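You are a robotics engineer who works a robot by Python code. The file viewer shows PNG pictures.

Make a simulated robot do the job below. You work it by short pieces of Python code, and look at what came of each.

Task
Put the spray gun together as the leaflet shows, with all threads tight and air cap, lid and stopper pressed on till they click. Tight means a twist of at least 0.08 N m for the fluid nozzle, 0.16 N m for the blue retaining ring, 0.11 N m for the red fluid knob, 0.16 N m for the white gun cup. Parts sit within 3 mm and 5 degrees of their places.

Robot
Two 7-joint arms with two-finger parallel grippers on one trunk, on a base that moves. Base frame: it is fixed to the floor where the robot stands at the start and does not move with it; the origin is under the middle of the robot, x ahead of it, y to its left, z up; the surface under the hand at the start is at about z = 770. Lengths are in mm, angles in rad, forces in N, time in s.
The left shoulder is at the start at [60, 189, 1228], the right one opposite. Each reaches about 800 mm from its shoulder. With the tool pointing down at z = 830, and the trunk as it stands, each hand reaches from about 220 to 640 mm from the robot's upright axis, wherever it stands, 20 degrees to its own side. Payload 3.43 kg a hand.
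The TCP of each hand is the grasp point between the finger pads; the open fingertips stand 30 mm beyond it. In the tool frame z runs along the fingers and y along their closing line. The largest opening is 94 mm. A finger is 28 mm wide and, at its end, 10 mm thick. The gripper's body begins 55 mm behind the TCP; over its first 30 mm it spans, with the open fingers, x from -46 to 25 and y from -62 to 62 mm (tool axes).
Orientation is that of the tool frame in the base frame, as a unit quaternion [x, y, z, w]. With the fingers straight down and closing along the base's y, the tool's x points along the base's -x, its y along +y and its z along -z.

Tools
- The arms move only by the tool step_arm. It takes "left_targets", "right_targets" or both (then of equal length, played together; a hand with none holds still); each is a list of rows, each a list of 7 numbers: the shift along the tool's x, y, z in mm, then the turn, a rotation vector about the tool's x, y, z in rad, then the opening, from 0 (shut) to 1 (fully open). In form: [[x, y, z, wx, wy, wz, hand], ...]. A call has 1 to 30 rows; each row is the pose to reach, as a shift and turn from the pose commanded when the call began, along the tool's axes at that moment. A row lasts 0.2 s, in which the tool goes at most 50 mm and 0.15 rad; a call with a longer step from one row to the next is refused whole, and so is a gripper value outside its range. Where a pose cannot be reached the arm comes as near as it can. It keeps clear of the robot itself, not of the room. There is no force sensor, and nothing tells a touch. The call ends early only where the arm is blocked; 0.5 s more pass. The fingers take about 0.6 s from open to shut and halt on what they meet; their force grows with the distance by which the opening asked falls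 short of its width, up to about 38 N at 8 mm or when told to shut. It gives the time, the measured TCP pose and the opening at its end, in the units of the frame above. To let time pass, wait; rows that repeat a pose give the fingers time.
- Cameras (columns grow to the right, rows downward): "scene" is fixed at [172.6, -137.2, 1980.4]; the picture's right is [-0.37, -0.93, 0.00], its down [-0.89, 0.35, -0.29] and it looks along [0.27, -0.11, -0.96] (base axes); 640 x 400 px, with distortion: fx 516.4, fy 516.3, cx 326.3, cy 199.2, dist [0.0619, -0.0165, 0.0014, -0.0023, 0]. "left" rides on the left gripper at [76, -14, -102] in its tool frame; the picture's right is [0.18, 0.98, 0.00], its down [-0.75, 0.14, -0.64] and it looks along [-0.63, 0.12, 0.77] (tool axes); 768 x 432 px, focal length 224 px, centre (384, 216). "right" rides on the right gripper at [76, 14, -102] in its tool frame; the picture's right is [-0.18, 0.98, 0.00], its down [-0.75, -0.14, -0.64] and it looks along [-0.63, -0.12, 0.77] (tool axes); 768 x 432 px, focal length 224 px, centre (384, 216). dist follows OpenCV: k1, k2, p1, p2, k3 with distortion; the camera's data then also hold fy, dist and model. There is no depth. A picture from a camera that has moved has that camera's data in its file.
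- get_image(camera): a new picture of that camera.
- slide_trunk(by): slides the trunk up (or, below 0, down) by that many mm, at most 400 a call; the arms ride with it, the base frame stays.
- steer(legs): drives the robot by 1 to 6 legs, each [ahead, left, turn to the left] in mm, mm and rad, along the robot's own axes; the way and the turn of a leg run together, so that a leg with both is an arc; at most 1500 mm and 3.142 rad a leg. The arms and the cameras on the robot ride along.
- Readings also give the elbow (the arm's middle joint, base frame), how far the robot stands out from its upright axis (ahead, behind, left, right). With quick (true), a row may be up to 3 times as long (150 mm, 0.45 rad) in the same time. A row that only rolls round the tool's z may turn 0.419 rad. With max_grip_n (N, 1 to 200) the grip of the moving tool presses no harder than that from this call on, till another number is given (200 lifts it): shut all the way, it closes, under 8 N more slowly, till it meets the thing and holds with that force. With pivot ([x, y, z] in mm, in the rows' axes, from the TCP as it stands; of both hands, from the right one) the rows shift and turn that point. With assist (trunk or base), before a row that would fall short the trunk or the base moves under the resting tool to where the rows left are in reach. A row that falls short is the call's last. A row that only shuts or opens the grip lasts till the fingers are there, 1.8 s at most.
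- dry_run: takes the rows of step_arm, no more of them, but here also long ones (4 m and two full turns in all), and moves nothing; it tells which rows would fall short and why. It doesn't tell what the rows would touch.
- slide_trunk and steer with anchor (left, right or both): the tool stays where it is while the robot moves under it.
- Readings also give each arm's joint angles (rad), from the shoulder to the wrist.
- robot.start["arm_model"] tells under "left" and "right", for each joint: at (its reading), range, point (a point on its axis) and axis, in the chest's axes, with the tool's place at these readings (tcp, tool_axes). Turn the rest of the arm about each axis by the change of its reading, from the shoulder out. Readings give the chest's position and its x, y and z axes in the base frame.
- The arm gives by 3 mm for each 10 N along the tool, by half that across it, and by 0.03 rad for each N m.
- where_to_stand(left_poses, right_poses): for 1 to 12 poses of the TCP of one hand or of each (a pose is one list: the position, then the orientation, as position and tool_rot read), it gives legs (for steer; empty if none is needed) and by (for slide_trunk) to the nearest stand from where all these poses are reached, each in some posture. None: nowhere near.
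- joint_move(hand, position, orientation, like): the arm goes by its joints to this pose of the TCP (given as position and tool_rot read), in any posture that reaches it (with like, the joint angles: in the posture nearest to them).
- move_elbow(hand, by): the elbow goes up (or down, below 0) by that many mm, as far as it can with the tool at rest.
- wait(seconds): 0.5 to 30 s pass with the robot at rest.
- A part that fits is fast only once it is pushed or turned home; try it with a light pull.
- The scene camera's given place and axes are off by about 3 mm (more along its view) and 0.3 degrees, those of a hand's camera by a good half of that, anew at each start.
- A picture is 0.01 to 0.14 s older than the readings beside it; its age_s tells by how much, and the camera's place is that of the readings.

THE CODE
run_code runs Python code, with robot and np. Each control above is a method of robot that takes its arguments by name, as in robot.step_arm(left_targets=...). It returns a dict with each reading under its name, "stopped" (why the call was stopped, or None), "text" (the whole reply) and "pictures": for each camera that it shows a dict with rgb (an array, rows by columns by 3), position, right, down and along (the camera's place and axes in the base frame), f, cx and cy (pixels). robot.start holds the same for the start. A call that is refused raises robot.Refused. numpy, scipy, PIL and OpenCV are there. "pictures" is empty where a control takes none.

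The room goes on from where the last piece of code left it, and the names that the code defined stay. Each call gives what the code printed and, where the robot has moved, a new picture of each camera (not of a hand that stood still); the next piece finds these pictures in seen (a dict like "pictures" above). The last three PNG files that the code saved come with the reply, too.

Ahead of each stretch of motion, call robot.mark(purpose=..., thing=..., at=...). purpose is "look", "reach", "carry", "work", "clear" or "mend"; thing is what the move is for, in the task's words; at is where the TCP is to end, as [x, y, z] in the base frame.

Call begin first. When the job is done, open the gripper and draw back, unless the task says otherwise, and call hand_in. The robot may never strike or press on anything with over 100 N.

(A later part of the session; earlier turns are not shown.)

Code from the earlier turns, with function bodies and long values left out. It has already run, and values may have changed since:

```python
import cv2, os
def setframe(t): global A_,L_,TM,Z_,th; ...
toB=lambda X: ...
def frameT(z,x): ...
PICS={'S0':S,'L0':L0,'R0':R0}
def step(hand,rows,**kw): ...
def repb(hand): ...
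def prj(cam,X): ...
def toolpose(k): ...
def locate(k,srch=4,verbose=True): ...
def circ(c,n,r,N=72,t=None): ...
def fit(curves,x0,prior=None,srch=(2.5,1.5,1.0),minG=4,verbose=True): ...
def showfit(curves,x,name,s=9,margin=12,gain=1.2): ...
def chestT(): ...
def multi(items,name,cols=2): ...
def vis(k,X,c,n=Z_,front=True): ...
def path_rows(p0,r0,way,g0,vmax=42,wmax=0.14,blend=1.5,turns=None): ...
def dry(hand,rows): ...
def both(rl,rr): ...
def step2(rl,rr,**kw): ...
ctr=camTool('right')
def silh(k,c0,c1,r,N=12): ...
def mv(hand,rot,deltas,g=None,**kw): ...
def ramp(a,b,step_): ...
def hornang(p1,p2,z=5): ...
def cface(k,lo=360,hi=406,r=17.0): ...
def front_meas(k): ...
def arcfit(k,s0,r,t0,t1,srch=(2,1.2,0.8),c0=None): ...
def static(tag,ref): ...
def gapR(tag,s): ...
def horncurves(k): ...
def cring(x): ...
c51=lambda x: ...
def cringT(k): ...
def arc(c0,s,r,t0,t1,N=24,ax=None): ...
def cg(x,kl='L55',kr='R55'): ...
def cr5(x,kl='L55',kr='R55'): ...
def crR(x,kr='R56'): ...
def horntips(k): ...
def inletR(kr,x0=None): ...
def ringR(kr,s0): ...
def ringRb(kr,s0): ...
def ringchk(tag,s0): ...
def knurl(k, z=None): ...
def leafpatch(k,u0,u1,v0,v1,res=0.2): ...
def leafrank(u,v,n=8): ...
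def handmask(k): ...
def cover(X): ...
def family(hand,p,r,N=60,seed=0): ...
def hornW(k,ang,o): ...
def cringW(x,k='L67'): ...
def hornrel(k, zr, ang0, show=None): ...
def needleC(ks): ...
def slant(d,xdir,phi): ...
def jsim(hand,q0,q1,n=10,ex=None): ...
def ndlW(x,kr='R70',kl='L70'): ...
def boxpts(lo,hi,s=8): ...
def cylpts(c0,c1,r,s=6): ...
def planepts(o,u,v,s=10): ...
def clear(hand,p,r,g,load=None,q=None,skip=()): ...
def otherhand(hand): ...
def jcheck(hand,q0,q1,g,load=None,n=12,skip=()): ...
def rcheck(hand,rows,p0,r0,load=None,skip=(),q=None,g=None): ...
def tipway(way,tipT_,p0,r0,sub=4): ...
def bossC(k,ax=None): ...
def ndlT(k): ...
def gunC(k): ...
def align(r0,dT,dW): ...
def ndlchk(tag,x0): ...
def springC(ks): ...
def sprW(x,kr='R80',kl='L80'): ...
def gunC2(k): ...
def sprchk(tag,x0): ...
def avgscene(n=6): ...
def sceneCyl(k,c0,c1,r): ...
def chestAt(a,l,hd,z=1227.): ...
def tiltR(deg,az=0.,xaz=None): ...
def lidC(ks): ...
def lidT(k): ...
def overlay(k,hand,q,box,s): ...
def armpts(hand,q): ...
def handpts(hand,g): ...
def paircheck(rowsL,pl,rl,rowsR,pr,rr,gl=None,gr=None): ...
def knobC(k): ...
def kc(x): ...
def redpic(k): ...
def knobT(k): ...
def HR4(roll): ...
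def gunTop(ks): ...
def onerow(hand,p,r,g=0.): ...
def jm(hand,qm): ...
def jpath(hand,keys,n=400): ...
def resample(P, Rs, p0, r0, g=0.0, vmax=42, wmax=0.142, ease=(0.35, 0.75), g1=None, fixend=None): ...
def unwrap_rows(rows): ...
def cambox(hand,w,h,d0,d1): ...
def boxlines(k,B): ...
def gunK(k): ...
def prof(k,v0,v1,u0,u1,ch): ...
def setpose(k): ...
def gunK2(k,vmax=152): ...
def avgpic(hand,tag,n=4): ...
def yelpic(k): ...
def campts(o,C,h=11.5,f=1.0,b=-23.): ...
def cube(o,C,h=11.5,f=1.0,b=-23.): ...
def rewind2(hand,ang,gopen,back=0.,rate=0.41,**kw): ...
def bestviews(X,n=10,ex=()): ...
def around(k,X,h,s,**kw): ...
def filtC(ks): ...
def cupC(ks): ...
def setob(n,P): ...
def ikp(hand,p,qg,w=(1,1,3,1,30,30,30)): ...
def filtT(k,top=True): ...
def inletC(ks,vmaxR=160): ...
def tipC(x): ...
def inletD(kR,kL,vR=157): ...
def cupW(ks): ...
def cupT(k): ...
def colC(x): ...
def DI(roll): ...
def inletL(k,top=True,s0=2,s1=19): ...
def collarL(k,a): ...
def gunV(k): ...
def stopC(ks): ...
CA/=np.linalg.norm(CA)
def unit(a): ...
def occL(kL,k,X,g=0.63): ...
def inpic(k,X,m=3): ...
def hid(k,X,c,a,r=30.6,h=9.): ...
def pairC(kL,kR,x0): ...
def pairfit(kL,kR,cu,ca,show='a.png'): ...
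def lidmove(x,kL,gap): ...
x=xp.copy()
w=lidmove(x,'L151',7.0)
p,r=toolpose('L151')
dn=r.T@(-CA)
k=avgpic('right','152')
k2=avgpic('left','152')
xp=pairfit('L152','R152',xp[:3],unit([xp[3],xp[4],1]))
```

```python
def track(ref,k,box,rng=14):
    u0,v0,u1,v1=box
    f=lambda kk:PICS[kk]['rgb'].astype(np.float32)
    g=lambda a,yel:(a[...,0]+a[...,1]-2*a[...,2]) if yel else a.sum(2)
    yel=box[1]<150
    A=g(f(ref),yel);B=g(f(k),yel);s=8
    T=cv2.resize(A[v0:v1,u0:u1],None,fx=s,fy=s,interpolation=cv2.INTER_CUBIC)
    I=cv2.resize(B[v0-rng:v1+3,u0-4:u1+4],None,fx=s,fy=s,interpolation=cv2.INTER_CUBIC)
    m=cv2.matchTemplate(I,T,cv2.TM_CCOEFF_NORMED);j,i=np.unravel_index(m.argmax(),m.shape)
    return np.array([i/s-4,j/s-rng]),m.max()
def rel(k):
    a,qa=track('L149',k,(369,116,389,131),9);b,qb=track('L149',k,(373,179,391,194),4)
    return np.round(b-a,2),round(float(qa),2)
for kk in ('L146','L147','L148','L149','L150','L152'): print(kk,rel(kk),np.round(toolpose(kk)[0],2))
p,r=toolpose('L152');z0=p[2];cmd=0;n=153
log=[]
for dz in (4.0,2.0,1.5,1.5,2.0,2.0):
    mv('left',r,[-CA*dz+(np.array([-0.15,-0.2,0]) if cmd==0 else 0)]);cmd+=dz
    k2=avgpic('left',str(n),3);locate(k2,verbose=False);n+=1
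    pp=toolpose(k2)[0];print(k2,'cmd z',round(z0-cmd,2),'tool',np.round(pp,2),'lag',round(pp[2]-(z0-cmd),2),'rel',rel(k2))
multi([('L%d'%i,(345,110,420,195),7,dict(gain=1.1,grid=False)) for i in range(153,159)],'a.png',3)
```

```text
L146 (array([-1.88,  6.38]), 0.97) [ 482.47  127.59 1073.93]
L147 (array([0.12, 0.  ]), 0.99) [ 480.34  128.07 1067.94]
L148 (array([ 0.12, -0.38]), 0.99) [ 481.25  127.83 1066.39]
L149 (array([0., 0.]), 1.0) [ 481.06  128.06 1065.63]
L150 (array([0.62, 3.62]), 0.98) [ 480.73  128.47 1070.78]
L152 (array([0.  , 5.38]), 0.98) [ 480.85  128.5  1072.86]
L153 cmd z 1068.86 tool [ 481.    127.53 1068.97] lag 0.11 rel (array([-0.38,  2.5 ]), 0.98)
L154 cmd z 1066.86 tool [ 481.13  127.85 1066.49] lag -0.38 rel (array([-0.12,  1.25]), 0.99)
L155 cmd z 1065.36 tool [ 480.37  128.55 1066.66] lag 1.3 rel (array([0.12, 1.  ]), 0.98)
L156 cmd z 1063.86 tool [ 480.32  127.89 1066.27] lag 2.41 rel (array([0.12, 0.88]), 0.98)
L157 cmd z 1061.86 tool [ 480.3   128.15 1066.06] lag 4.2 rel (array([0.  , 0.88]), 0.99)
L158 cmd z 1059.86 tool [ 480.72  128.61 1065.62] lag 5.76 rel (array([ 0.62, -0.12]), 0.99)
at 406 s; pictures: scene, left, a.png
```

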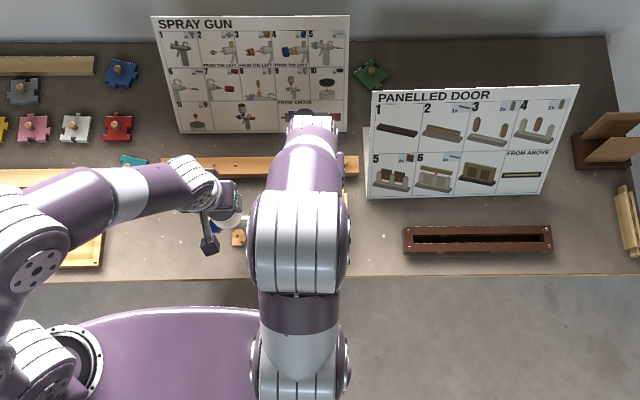

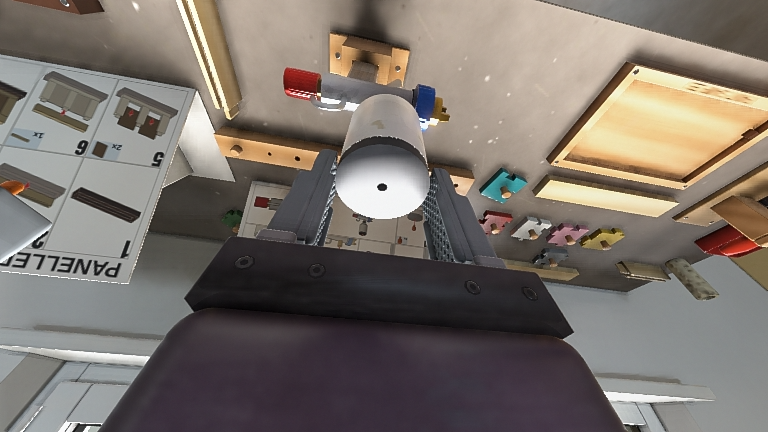

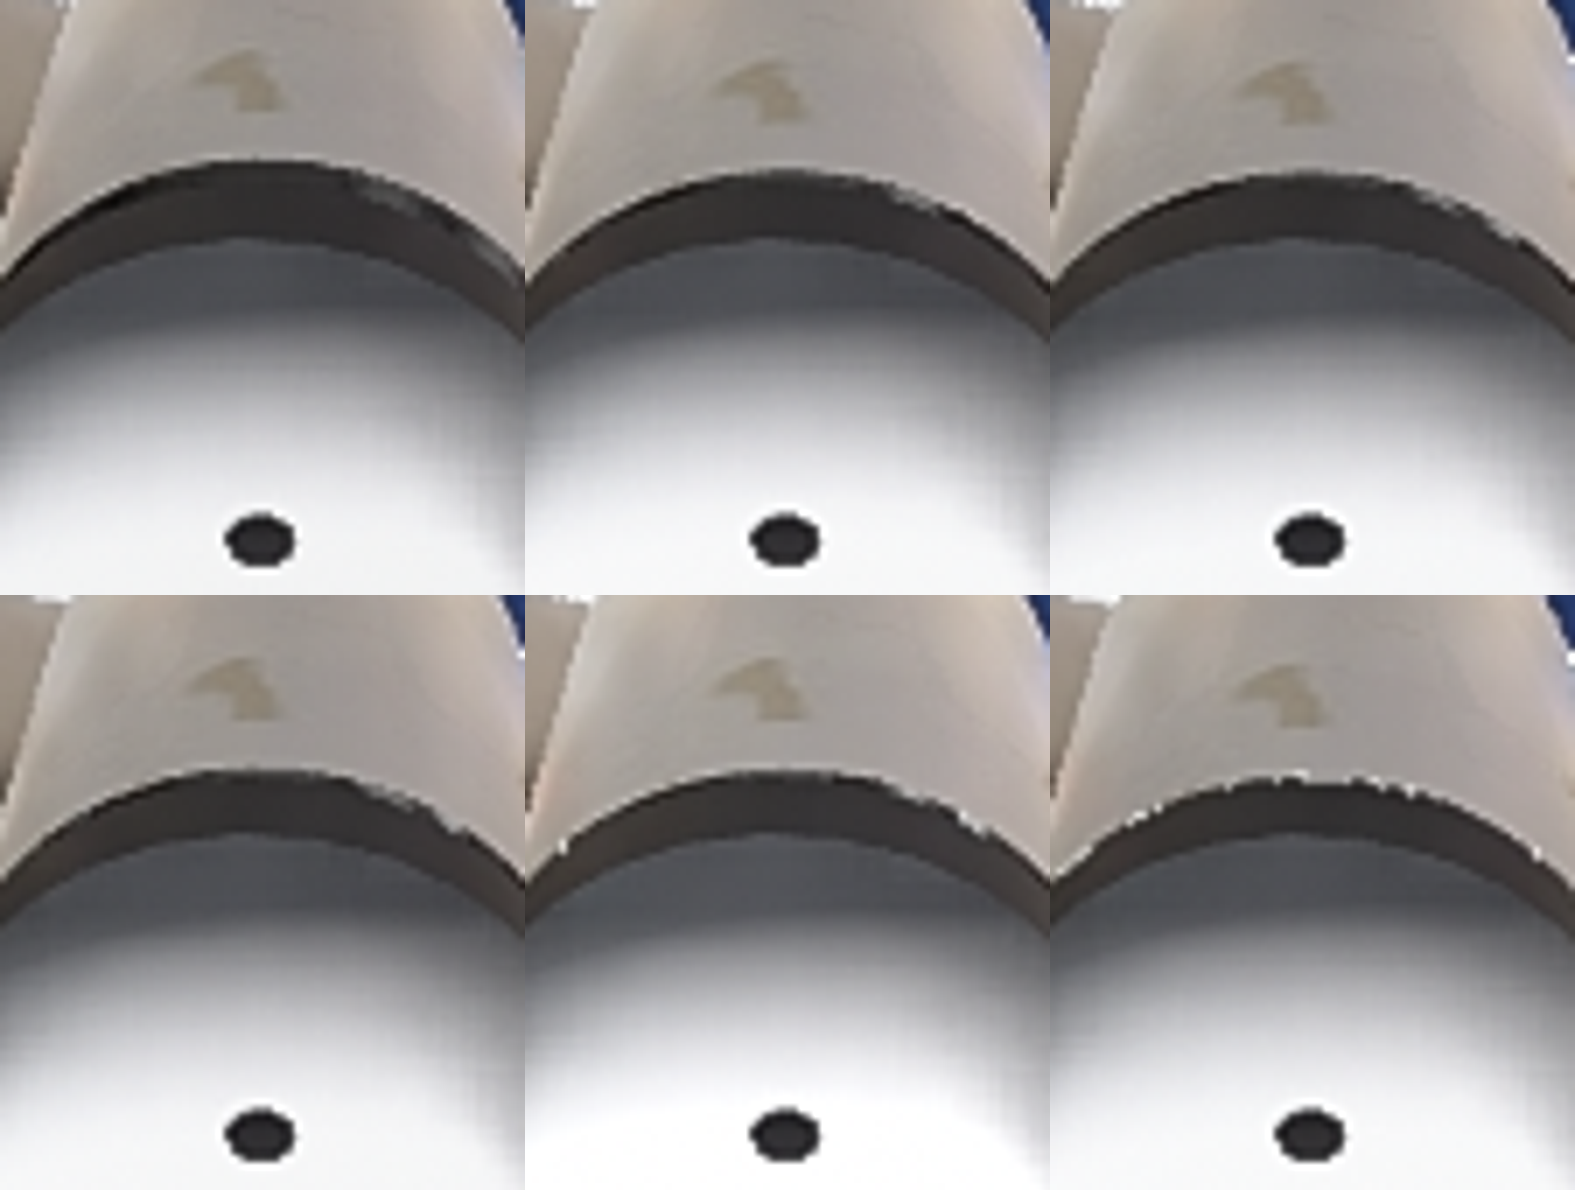

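```python
p,r=toolpose('L158')
robot.mark(purpose='work',thing='black lid',at=list(map(float,toB(p))))
mv('left',r,[CA*3.5,CA*6.0]);cmd-=6.0
k2=avgpic('left','159',3);locate(k2,verbose=False);pp=toolpose(k2)[0];print(k2,'cmd z',round(z0-cmd,2),'tool',np.round(pp,2),'lag',round(pp[2]-(z0-cmd),2),'rel',rel(k2))
mv('left',r,[CA*1.4]);cmd-=1.4
k2=avgpic('left','160',3);locate(k2,verbose=False);pp=toolpose(k2)[0];print(k2,'cmd z',round(z0-cmd,2),'tool',np.round(pp,2),'lag',round(pp[2]-(z0-cmd),2),'rel',rel(k2))
multi([('L%d'%i,(345,110,420,195),7,dict(gain=1.1,grid=False)) for i in (158,159,160)],'a.png',3)
```

```text
L159 cmd z 1065.86 tool [ 480.8   128.32 1065.67] lag -0.19 rel (array([ 0.62, -0.12]), 0.99)
L160 cmd z 1067.26 tool [ 480.57  128.17 1065.71] lag -1.55 rel (array([ 0.62, -0.12]), 0.99)
at 407 s; pictures: scene, a.png
```

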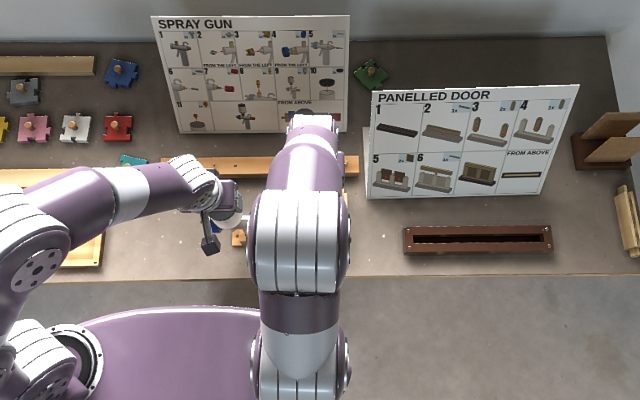

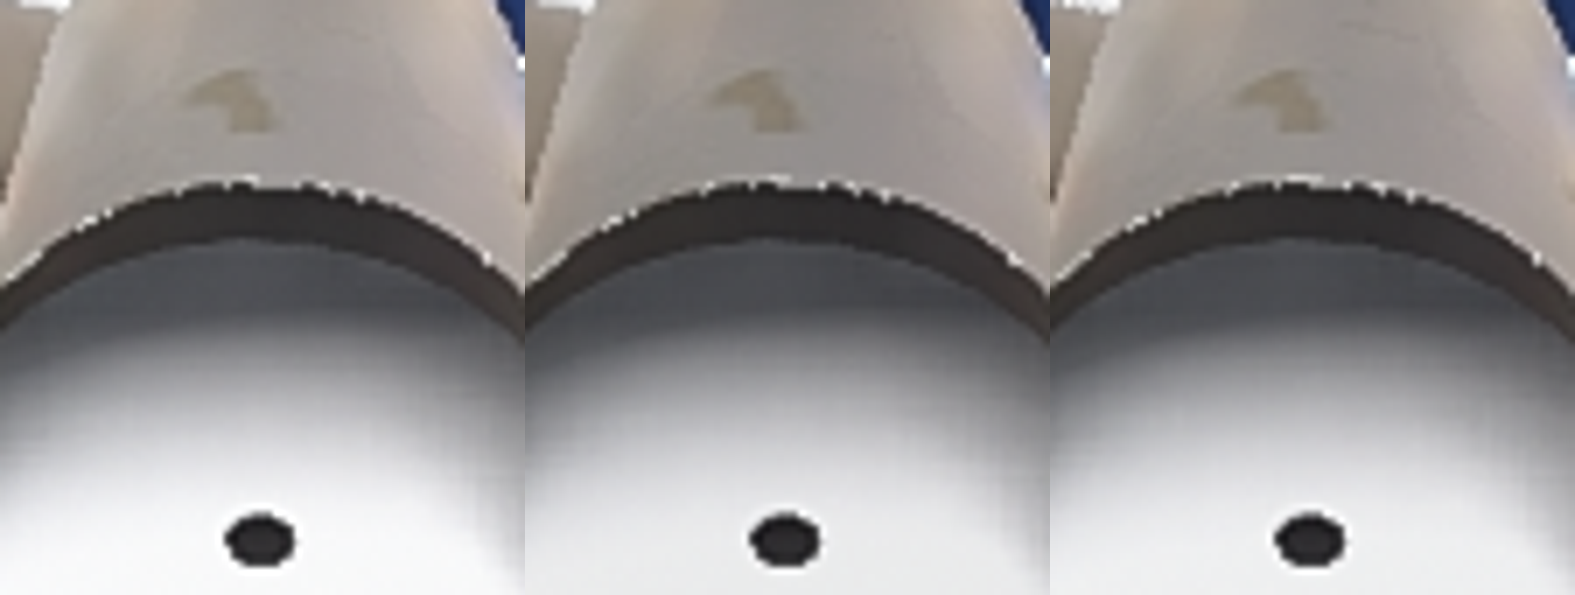

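```python
k=avgpic('right','160',5);locate(k)
p,r=toolpose('R160')
mod=lambda x:np.vstack([circ(p+r@[x[0],x[1],x[2]],r[:,2],6.6,24),circ(p+r@[x[0],x[1],x[2]+x[3]],r[:,2],3.0,16)])
X=mod([0.3,0,31,9])
multi([('R160',(362,150,402,200),16,dict(gain=1.6,pts=prj('R160',X))),('L160',(0,165,50,215),16,dict(gain=1.4,pts=prj('L160',X))),('R152',(362,150,402,200),16,dict(gain=1.6)),('L152',(10,155,60,205),16,dict(gain=1.4))],'a.png',2)
xp=pairfit('L160','R160',xp[:3],unit([xp[3],xp[4],1]),show='b.png')
```

```text
R160 n 17 ok 17 med 0.07 cor [0.84 0.41 0.25] [ 0.01 -0.78 -1.04] tool [ 497.1   -52.62 1115.28] [0.0001, -0.0017, -1.0]
lid in tool [-1.552, 0.224, 20.668, -0.009, 0.123]
cup [ 484.64  127.9  1036.5 ] [0.0036, 0.0084] lid [ 484.44  127.96 1045.98] [-0.0065, 0.0045] lid0 [ 484.9   128.08 1045.44] [-0.0125, 0.0071, 0.9999]
at 407 s; pictures: a.png, b.png
```

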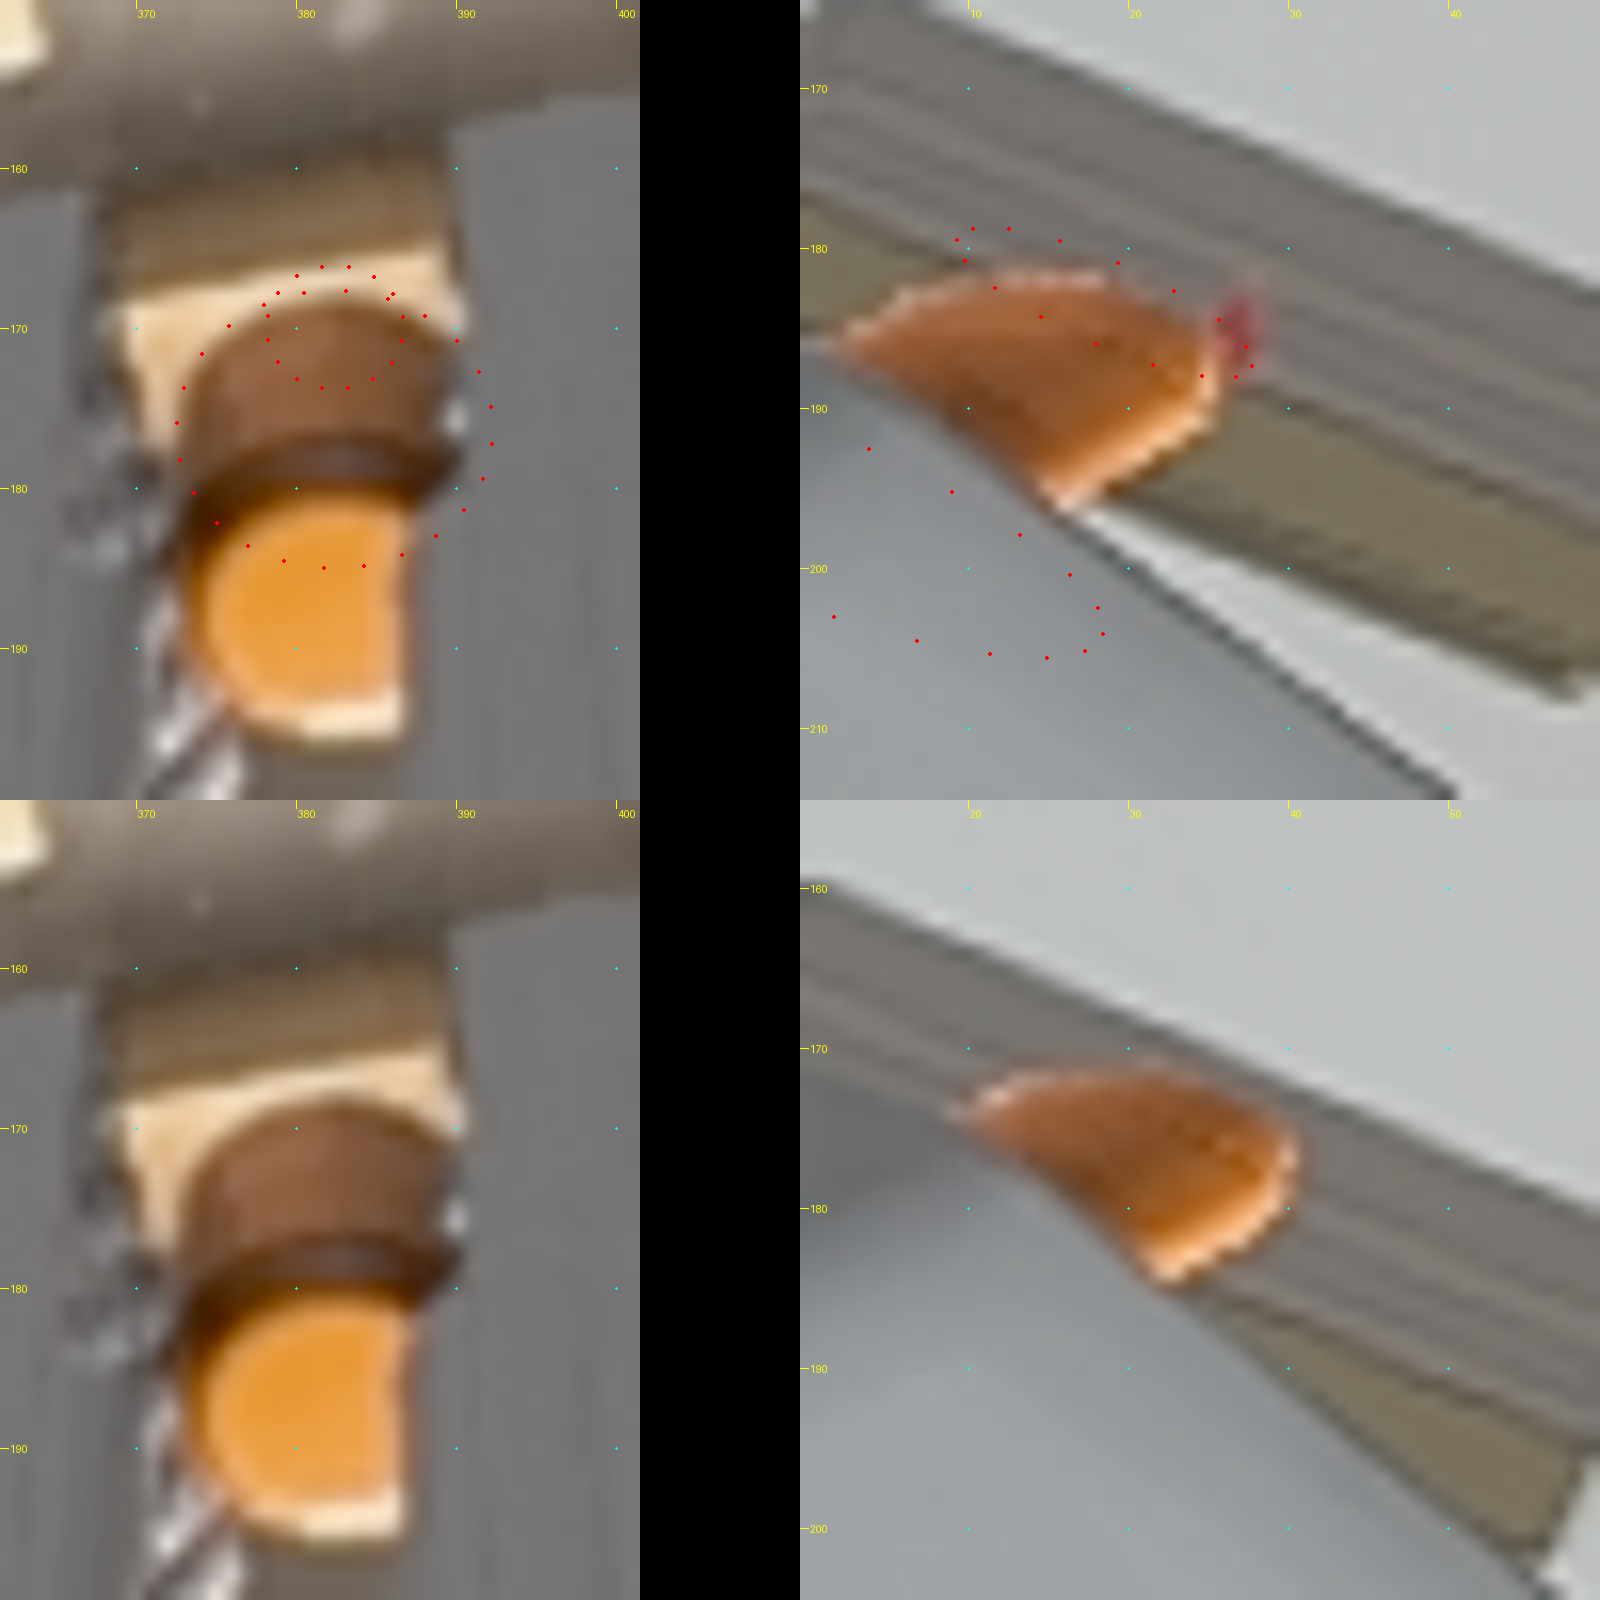

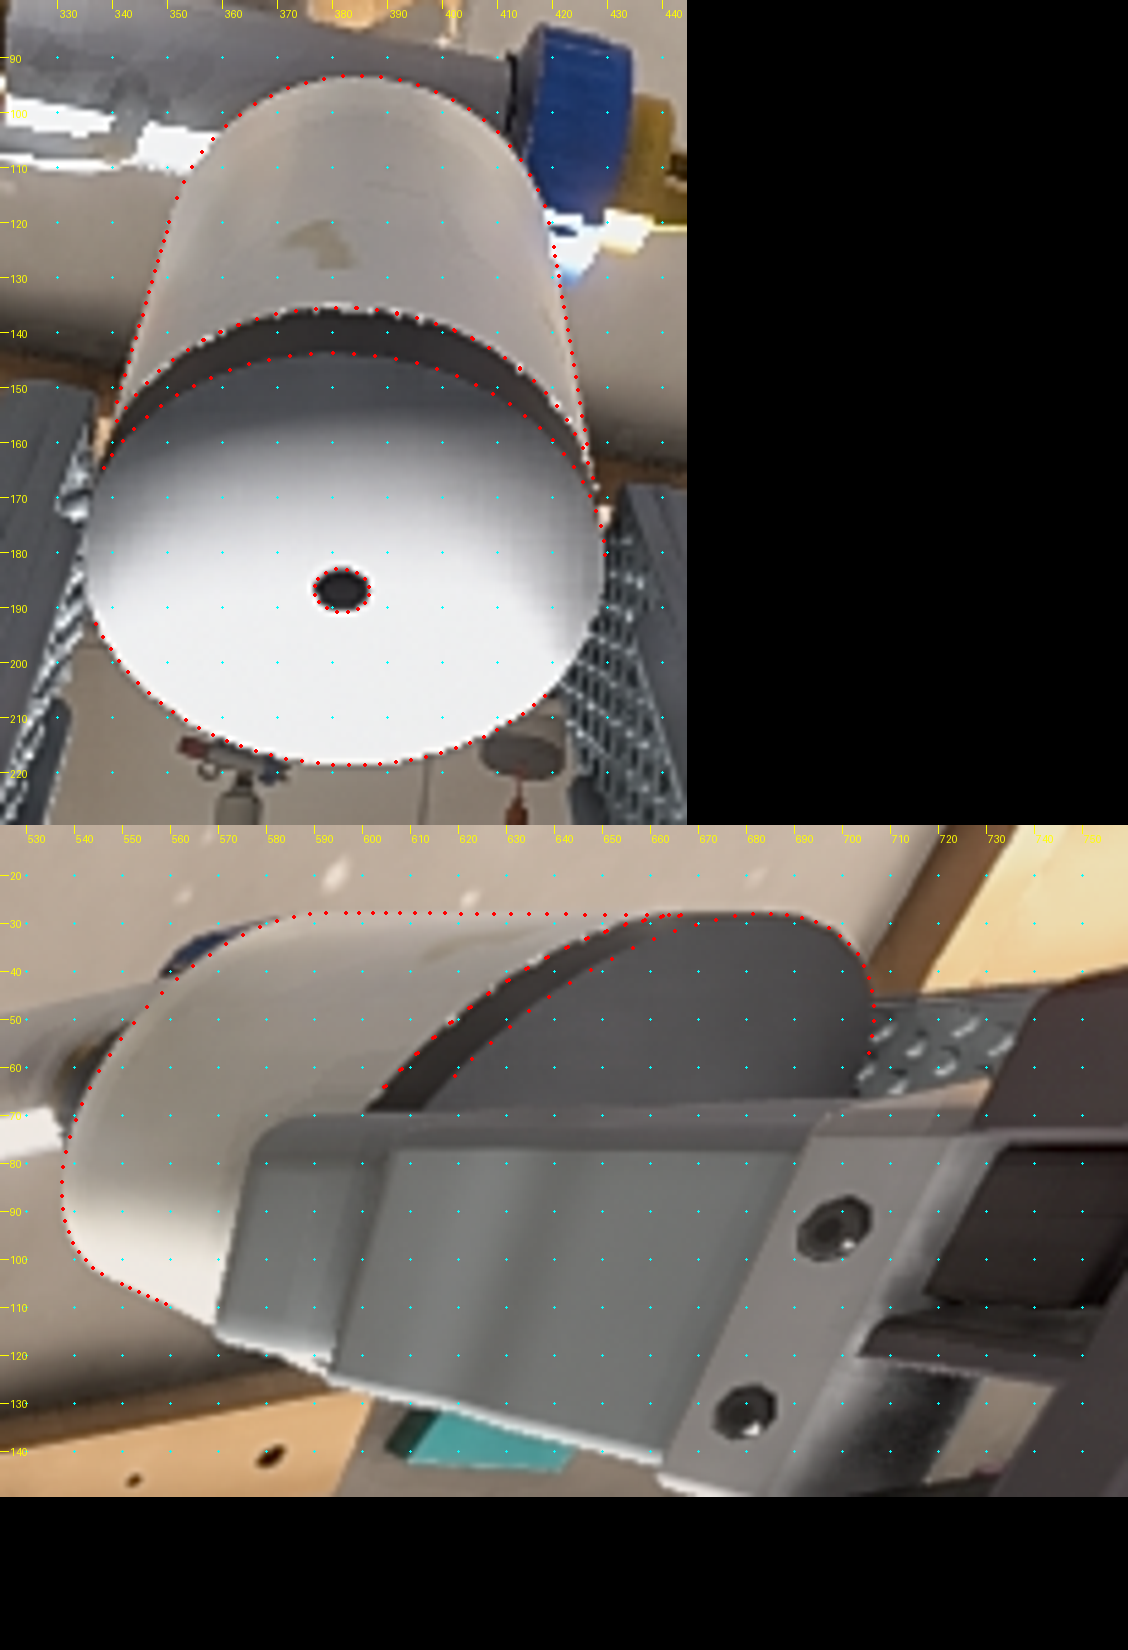

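```python
prs=[('L145','R145'),('L146','R146'),('L147','R147'),('L150','R150'),('L151','R151'),('L152','R152'),('L160','R160')]
for a,b in prs: redpic(a)
def stemC(prs):
    def c(x):
        out=[]
        for a,b in prs:
            p,r=toolpose(b);o=p+r@np.array([x[0],x[1],x[2]]);ax=r[:,2]
            X=circ(o,ax,x[3],40);out.append((a,None,X,vis(a,X,o,ax)))
            out+=[(a,None,X_) for X_ in silh(a,o-ax*1.0,o-ax*3.5,x[3],6)]
        return out
    return c
xs=fit(stemC(prs),[0,0,38.7,2.8],prior=[1.5,0.1,2,0.5],srch=(3,2,1.2,0.8))
for pr_ in prs: print(pr_,fit(stemC([pr_]),xs,prior=[1.5,0.02,2,0.3],srch=(1.5,1,0.8),verbose=False))
showfit(stemC(prs[:1]+prs[4:]),xs,'a.png',s=14)
def headT(k):
    def c(x):
        o=np.array(x[:3]);X=circ(o,Z_,x[3],48);u,v=prj(ctr,X).T
        s=sorted(silh(ctr,o-Z_*0.5,o-Z_*5,x[3],6),key=lambda X:prj(ctr,X)[0,0])
        return [(k,ctr,X,(v<v.mean()-1)&(u<388.5)),(k,ctr,s[0])]
    return c
for z in (30,30.5,31,31.5): print(fit(headT('R160'),[0,0,z,6.5],prior=[1.5,0.5,0.01,0.3],srch=(2,1.2,0.8),verbose=False))
```

```text
fit [-0.17  0.01 39.53  2.73] n [8, 1, 6, 15, 4, 6, 18, 6, 6, 16, 6, 6, 13, 4, 6, 17, 6, 6, 14, 5, 0] rms px 0.36 sd [0.07 0.1  0.06 0.02]
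('L145', 'R145') [-0.43  0.01 40.25  2.43]
('L146', 'R146') [-0.36  0.01 40.04  2.39]
('L147', 'R147') [-0.3   0.01 39.65  2.93]
('L150', 'R150') [-0.21  0.01 39.27  2.72]
('L151', 'R151') [-0.15  0.01 39.94  2.7 ]
('L152', 'R152') [-0.16  0.01 39.45  2.72]
('L160', 'R160') [-0.44  0.01 39.38  2.99]
[ 0.82  0.12 30.    6.42]
[ 0.54  0.06 30.5   6.45]
[ 0.27  0.01 31.    6.45]
[-0.01 -0.05 31.5   6.48]
at 407 s; pictures: a.png
```

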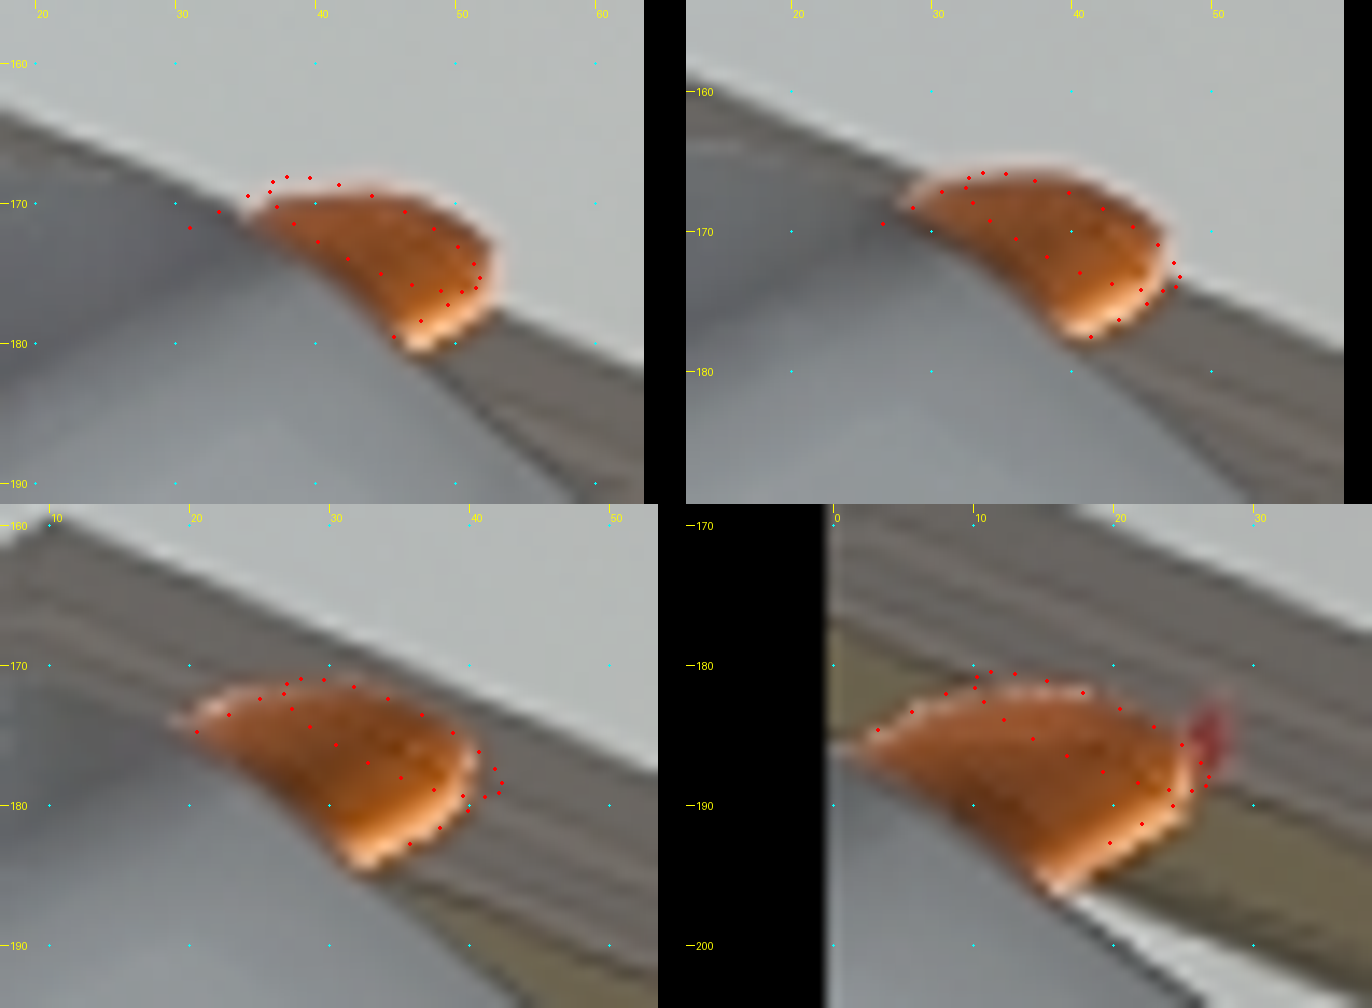

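```python
LID=np.array([484.5,128.0,1045.8]);sT=np.array([-0.2,0,39.7])
setob('cup',np.vstack([cylpts(LID,LID-CA*73,30.3,4),cylpts(LID-CA*73,LID-CA*109,18,5),np.array([LID+[x,y,0] for x in range(-28,29,4) for y in range(-28,29,4) if x*x+y*y<800])]))
pl,rl=toolpose('L160');pr,rr=toolpose('R160')
RLv=tiltR(8);PLv=np.array([499,320,1092.])
rowsL=path_rows(pl,rl,[(pl+[0,0,26],rl,0.8,16),(PLv,RLv,0.8,34)],0.8)
rS=frameT(-CA,[-1,0,0]);Pst=LID+CA*6-rS@sT;print(Pst)
rr_=path_rows(pr,rr,[(Pst+[0,-14,12],rS,0.,30),(Pst+[0,0,7],rS,0.,14),(Pst,rS,0.,8)],0.)
rowsR=[[0,0,0,0,0,0,0.]]*3+rr_
rcheck('left',rowsL,pl,rl);rcheck('right',rowsR,pr,rr,cylpts([0,0,19],[0,0,40],3,3),g=0.15)
paircheck(rowsL,pl,rl,rowsR,pr,rr,0.8,0.15)
dry('left',rowsL);dry('right',rowsR)
```

```text
[ 484.39  128.37 1091.5 ]
0 [ 481.  128. 1071.] [-0.68  0.1   0.68  1.79 -0.17  0.46  0.83]  [(7, 'cup'), (95, 'gun'), (122, 'boss')]
1 [ 481.  129. 1084.] [-0.68  0.07  0.68  1.79 -0.15  0.5   0.81]  [(12, 'cup'), (109, 'gun'), (136, 'boss')]
2 [ 482.  147. 1092.] [-0.63  0.02  0.68  1.83 -0.14  0.5   0.76]  [(16, 'cup'), (116, 'gun'), (146, 'boss')]
3 [ 486.  180. 1092.] [-0.54 -0.02  0.68  1.89 -0.13  0.47  0.66]  [(16, 'cup'), (116, 'gun')]
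4 [ 489.  213. 1092.] [-0.44 -0.05  0.68  1.94 -0.12  0.44  0.55]  [(18, 'cup'), (120, 'gun')]
5 [ 492.  246. 1092.] [-0.33 -0.07  0.68  1.98 -0.1   0.42  0.42]  [(43, 'cup'), (132, 'gun')]
6 [ 495.  279. 1092.] [-0.21 -0.09  0.68  2.   -0.07  0.41  0.28]  [(75, 'cup'), (138, 'gun')]
7 [ 498.  309. 1092.] [-0.1  -0.09  0.68  2.01 -0.04  0.4   0.14]  [(105, 'cup'), (149, 'gun')]
8 [ 499.  320. 1092.] [-0.07 -0.09  0.68  2.01 -0.02  0.4   0.09]  [(115, 'cup')]
0 [ 497.  -53. 1115.] [ 0.04  0.05  0.45  2.02 -0.    0.62 -0.04]  [(139, 'cup')]
1 [ 497.  -53. 1115.] [ 0.04  0.05  0.45  2.02 -0.    0.62 -0.04]  [(139, 'cup')]
2 [ 497.  -53. 1115.] [ 0.04  0.05  0.45  2.02 -0.    0.62 -0.04]  [(139, 'cup')]
3 [ 496.  -45. 1115.] [ 0.01  0.04  0.45  2.03 -0.    0.62 -0.01]  [(131, 'cup')]
4 [ 495.  -21. 1113.] [-0.07  0.05  0.45  2.03 -0.    0.61  0.07]  [(109, 'cup')]
5 [ 493.    6. 1111.] [-0.16  0.05  0.45  2.03 -0.01  0.61  0.16]  [(83, 'cup'), (136, 'gun')]
6 [ 491.   33. 1109.] [-0.25  0.07  0.45  2.02 -0.01  0.61  0.25]  [(59, 'cup'), (126, 'gun'), (148, 'boss')]
7 [ 489.   60. 1107.] [-0.33  0.09  0.45  2.   -0.01  0.61  0.34]  [(39, 'cup'), (121, 'gun'), (147, 'boss')]
8 [ 486.   87. 1105.] [-0.42  0.11  0.45  1.97 -0.01  0.62  0.42]  [(21, 'cup'), (119, 'gun'), (146, 'boss')]
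9 [ 485.  111. 1103.] [-0.49  0.14  0.45  1.93 -0.01  0.63  0.49]  [(17, 'cup'), (117, 'gun'), (150, 'boss')]
10 [ 484.  125. 1099.] [-0.53  0.16  0.45  1.91 -0.01  0.62  0.53]  [(13, 'cup'), (113, 'gun')]
11 [ 484.  128. 1094.] [-0.54  0.18  0.45  1.91 -0.01  0.61  0.54]  [(8, 'cup'), (108, 'gun'), (147, 'boss')]
12 [ 484.  128. 1091.] [-0.54  0.19  0.45  1.91 -0.01  0.6   0.54]  [(6, 'cup'), (105, 'gun'), (145, 'boss')]
between arms [70, 71, 89, 113, 123, 129, 134, 137, 121, 96, 83, 79, 79]
9 rows: every row is in reach
13 rows: right hand would fall short: row 8, 9, 10, 11, 12, 13 (row 8: the arm would meet the other arm; short by 16.0 mm and 0.0 rad; no clear posture reaches the last pose from here; it does with the base 71.0 mm ahead and 71.0 to the left; with assist the robot looks for a place from which the rows are in reach)
at 407 s; pictures: scene
```

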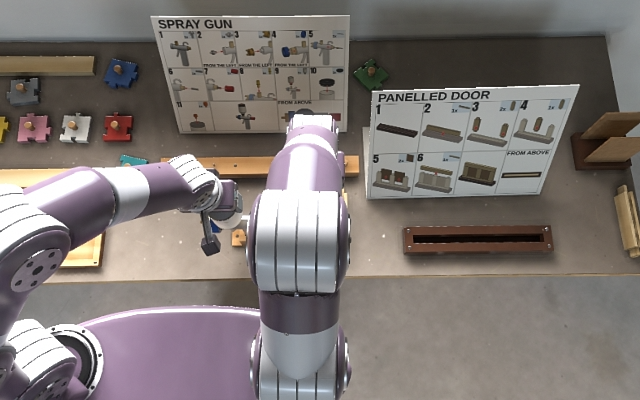

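```python
a,b=both(rowsL,rowsR);t=robot.dry_run(left_targets=a,right_targets=b)['text'];print(t)
if t.startswith('every'):
    robot.mark(purpose='clear',thing='black lid',at=list(map(float,toB(PLv))))
    step('left',[[*map(float,rl.T@(-CA*1.3)),0,0,0,0.],[*map(float,rl.T@(-CA*1.3)),0,0,0,0.8]])
    robot.mark(purpose='carry',thing='orange stopper',at=list(map(float,toB(Pst-CA*14))))
    step2(rowsL,rowsR)
    CH=chestT();repb('left');repb('right')
    k=avgpic('right','161');locate(k)
    k2=avgpic('left','161');locate(k2)
    multi([('R161',(325,105,440,215),8,dict(gain=1.4)),('L161',(0,20,150,150),6,dict(gain=1.3))],'a.png',2)
```

```text
every row is in reach
left T [ 500.05  320.55 1091.67] rd [ 500.05  321.11 1088.5 ] z [0.1378, -0.0097, -0.9904] x [-0.9905, 0.0005, -0.1378] w 74.9 q [-0.054, -0.077, 0.665, 2.025, 0.003, 0.387, 0.054] t 411.3
right T [ 484.    130.39 1092.31] rd [ 484.99  130.4  1090.  ] z [-0.0009, -0.0057, -1.0] x [-1.0, -0.0088, 0.0009] w 12.7 q [-0.545, 0.178, 0.461, 1.899, -0.01, 0.607, 0.545] t 411.3
R161 n 26 ok 24 med 0.11 cor [ 0.53  0.12 -0.4 ] [-1.6   0.5  -1.64] tool [ 484.45  130.23 1091.9 ] [-0.0014, -0.0073, -1.0]
L161 n 24 ok 22 med 0.12 cor [ 0.27  0.13 -1.75] [-0.6  -0.61  0.45] tool [ 500.36  320.66 1089.97] [0.1384, -0.0102, -0.9903]
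at 411 s; pictures: scene, right, left, a.png
```

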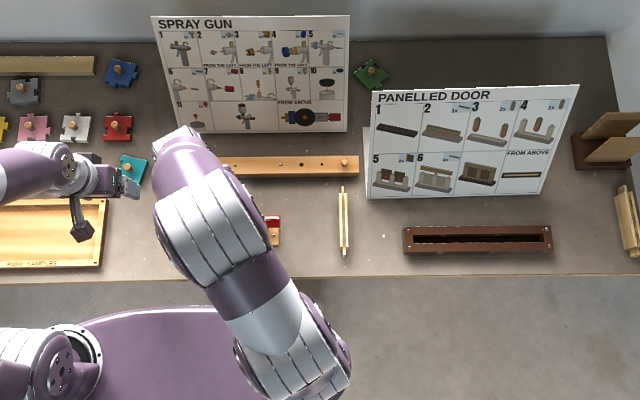

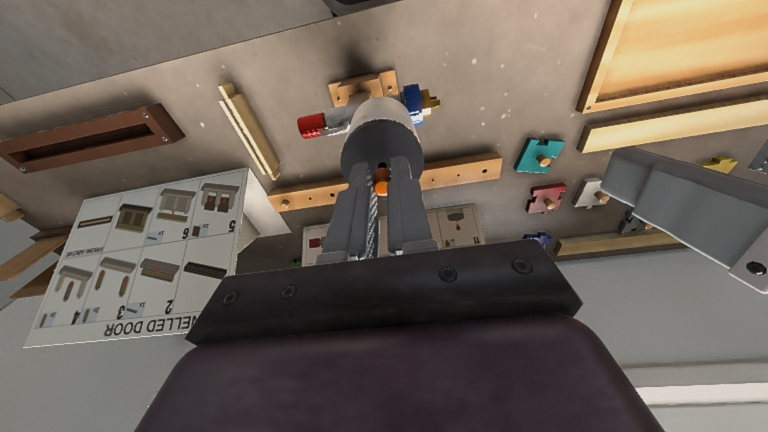

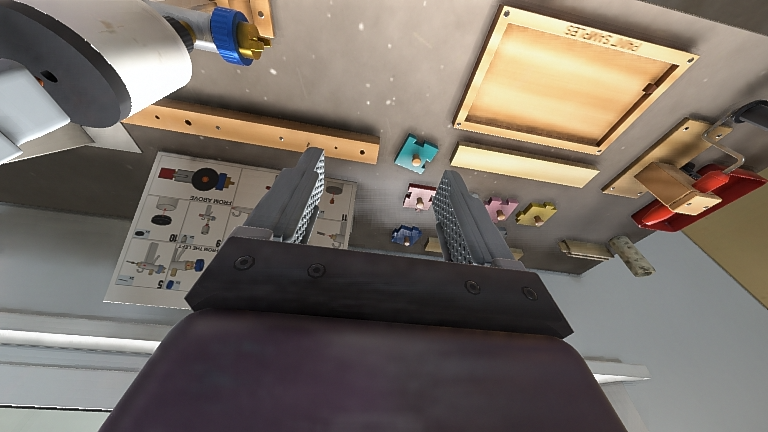

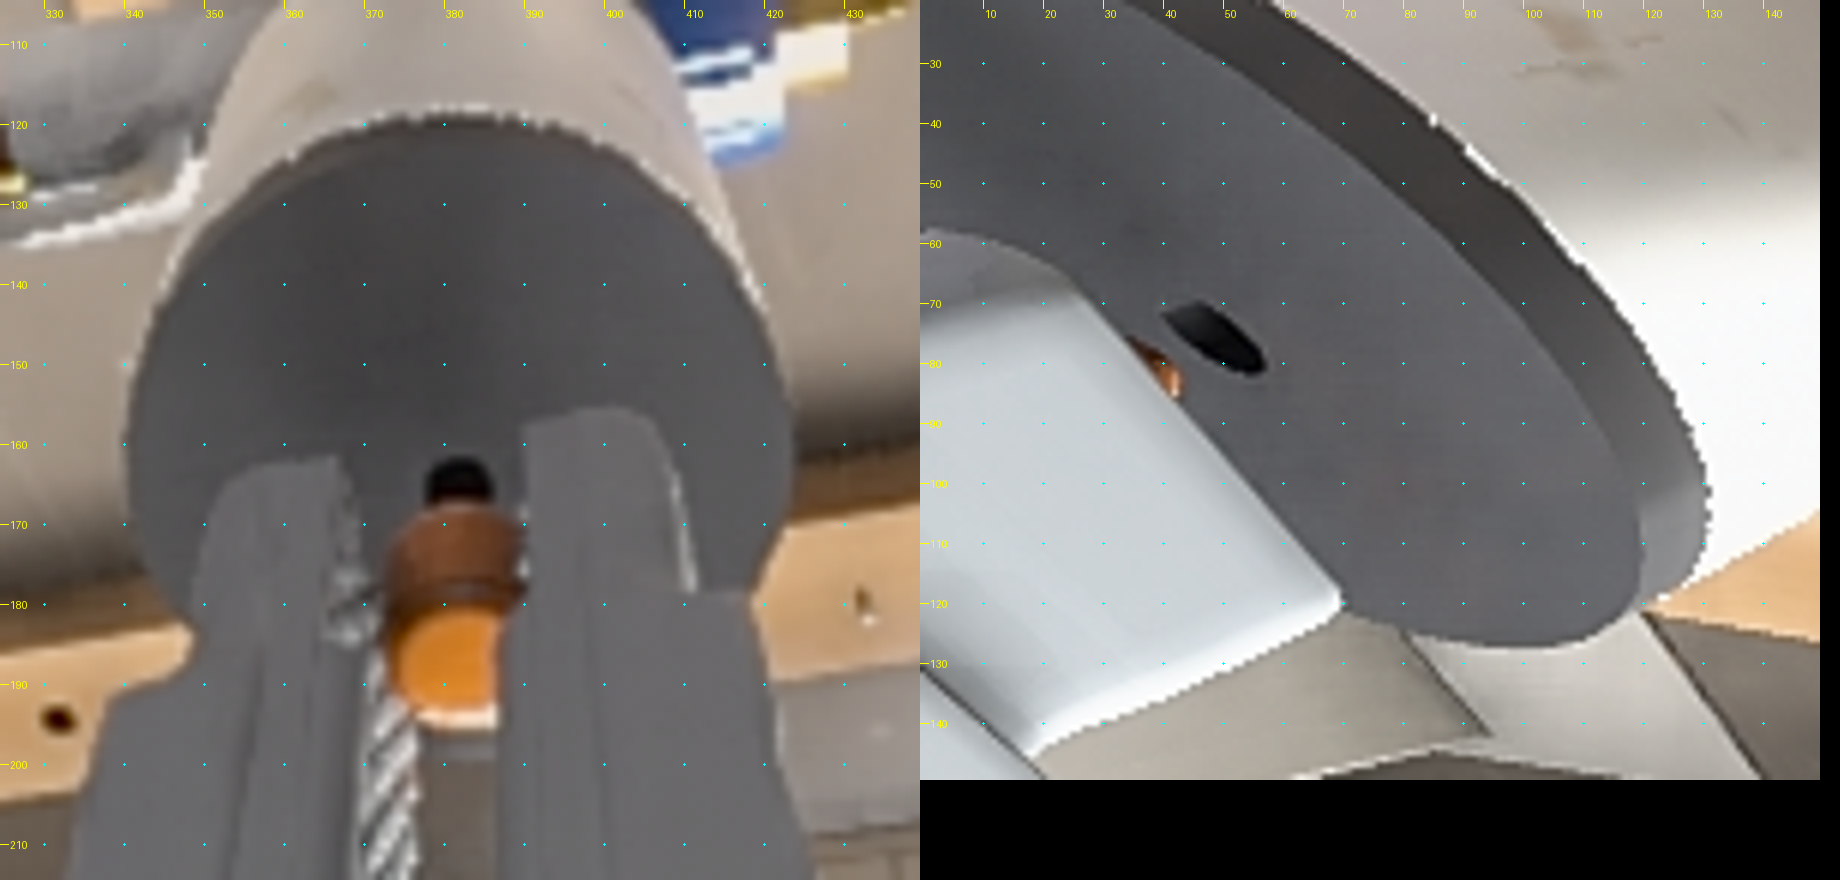

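```python
def lidW(kR,kL,hole=True):
    def c(x):
        li=np.array(x[:3]);la=unit([x[3],x[4],1]);out=[]
        Xt=circ(li,la,30,120);Xb=circ(li-la*9,la,30,120);Xh=circ(li,la,x[5],24)
        u,v=prj(kR,Xt).T;out.append((kR,None,Xt,(v>150)&(v<176)&(np.abs(u-381)>36)))
        u,v=prj(kR,Xb).T;out.append((kR,None,Xb,(v<148)))
        u,v=prj(kR,Xh).T;out.append((kR,None,Xh,(v<166)&hole))
        u,v=prj(kL,Xt).T;out.append((kL,None,Xt,inpic(kL,Xt)&(vis(kL,Xt,li,la)|(u>92))))
        out.append((kL,None,Xb,inpic(kL,Xb)&vis(kL,Xb,li-la*9,la)))
        out.append((kL,None,Xh,np.ones(24,bool)&hole))
        return out
    return c
xL=fit(lidW('R161','L161'),np.r_[LID+[0,2,0],0,0.008,3.2],prior=[2,2,1,0.01,0.01,0.3],srch=(4,3,2,1.2,0.8));print(np.round(xL,3).tolist())
p,r=toolpose('R161');print('hole in tool',r.T@(xL[:3]-p))
xs=fit(stemC([('L161','R161')]),[-0.25,0,39.7,2.7],prior=[0.5,0.1,0.5,0.1],srch=(1.5,1))
X=np.vstack([circ(xL[:3],Z_,3.2,20),circ(p+r@[-0.25,0,39.7],r[:,2],2.7,20)])
multi([('R161',(365,150,400,185),22,dict(gain=1.6,pts=prj('R161',X))),('L161',(25,60,65,95),22,dict(gain=1.6,pts=prj('L161',X)))],'a.png',2)
showfit(lidW('R161','L161'),xL,'b.png',s=6)
```

```text
fit [ 484.6   129.43 1045.54    0.01    0.02    3.4 ] n [24, 47, 11, 52, 46, 18] rms px 0.24 sd [0.04 0.04 0.06 0.   0.   0.04]
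[484.601, 129.428, 1045.544, 0.006, 0.018, 3.399]
hole in tool [-0.21 -0.47 46.36]
fit [-0.2  -0.01 39.5   2.61] n [19, 6, 1] rms px 0.37 sd [0.06 0.1  0.11 0.05]
at 411 s; pictures: a.png, b.png
```

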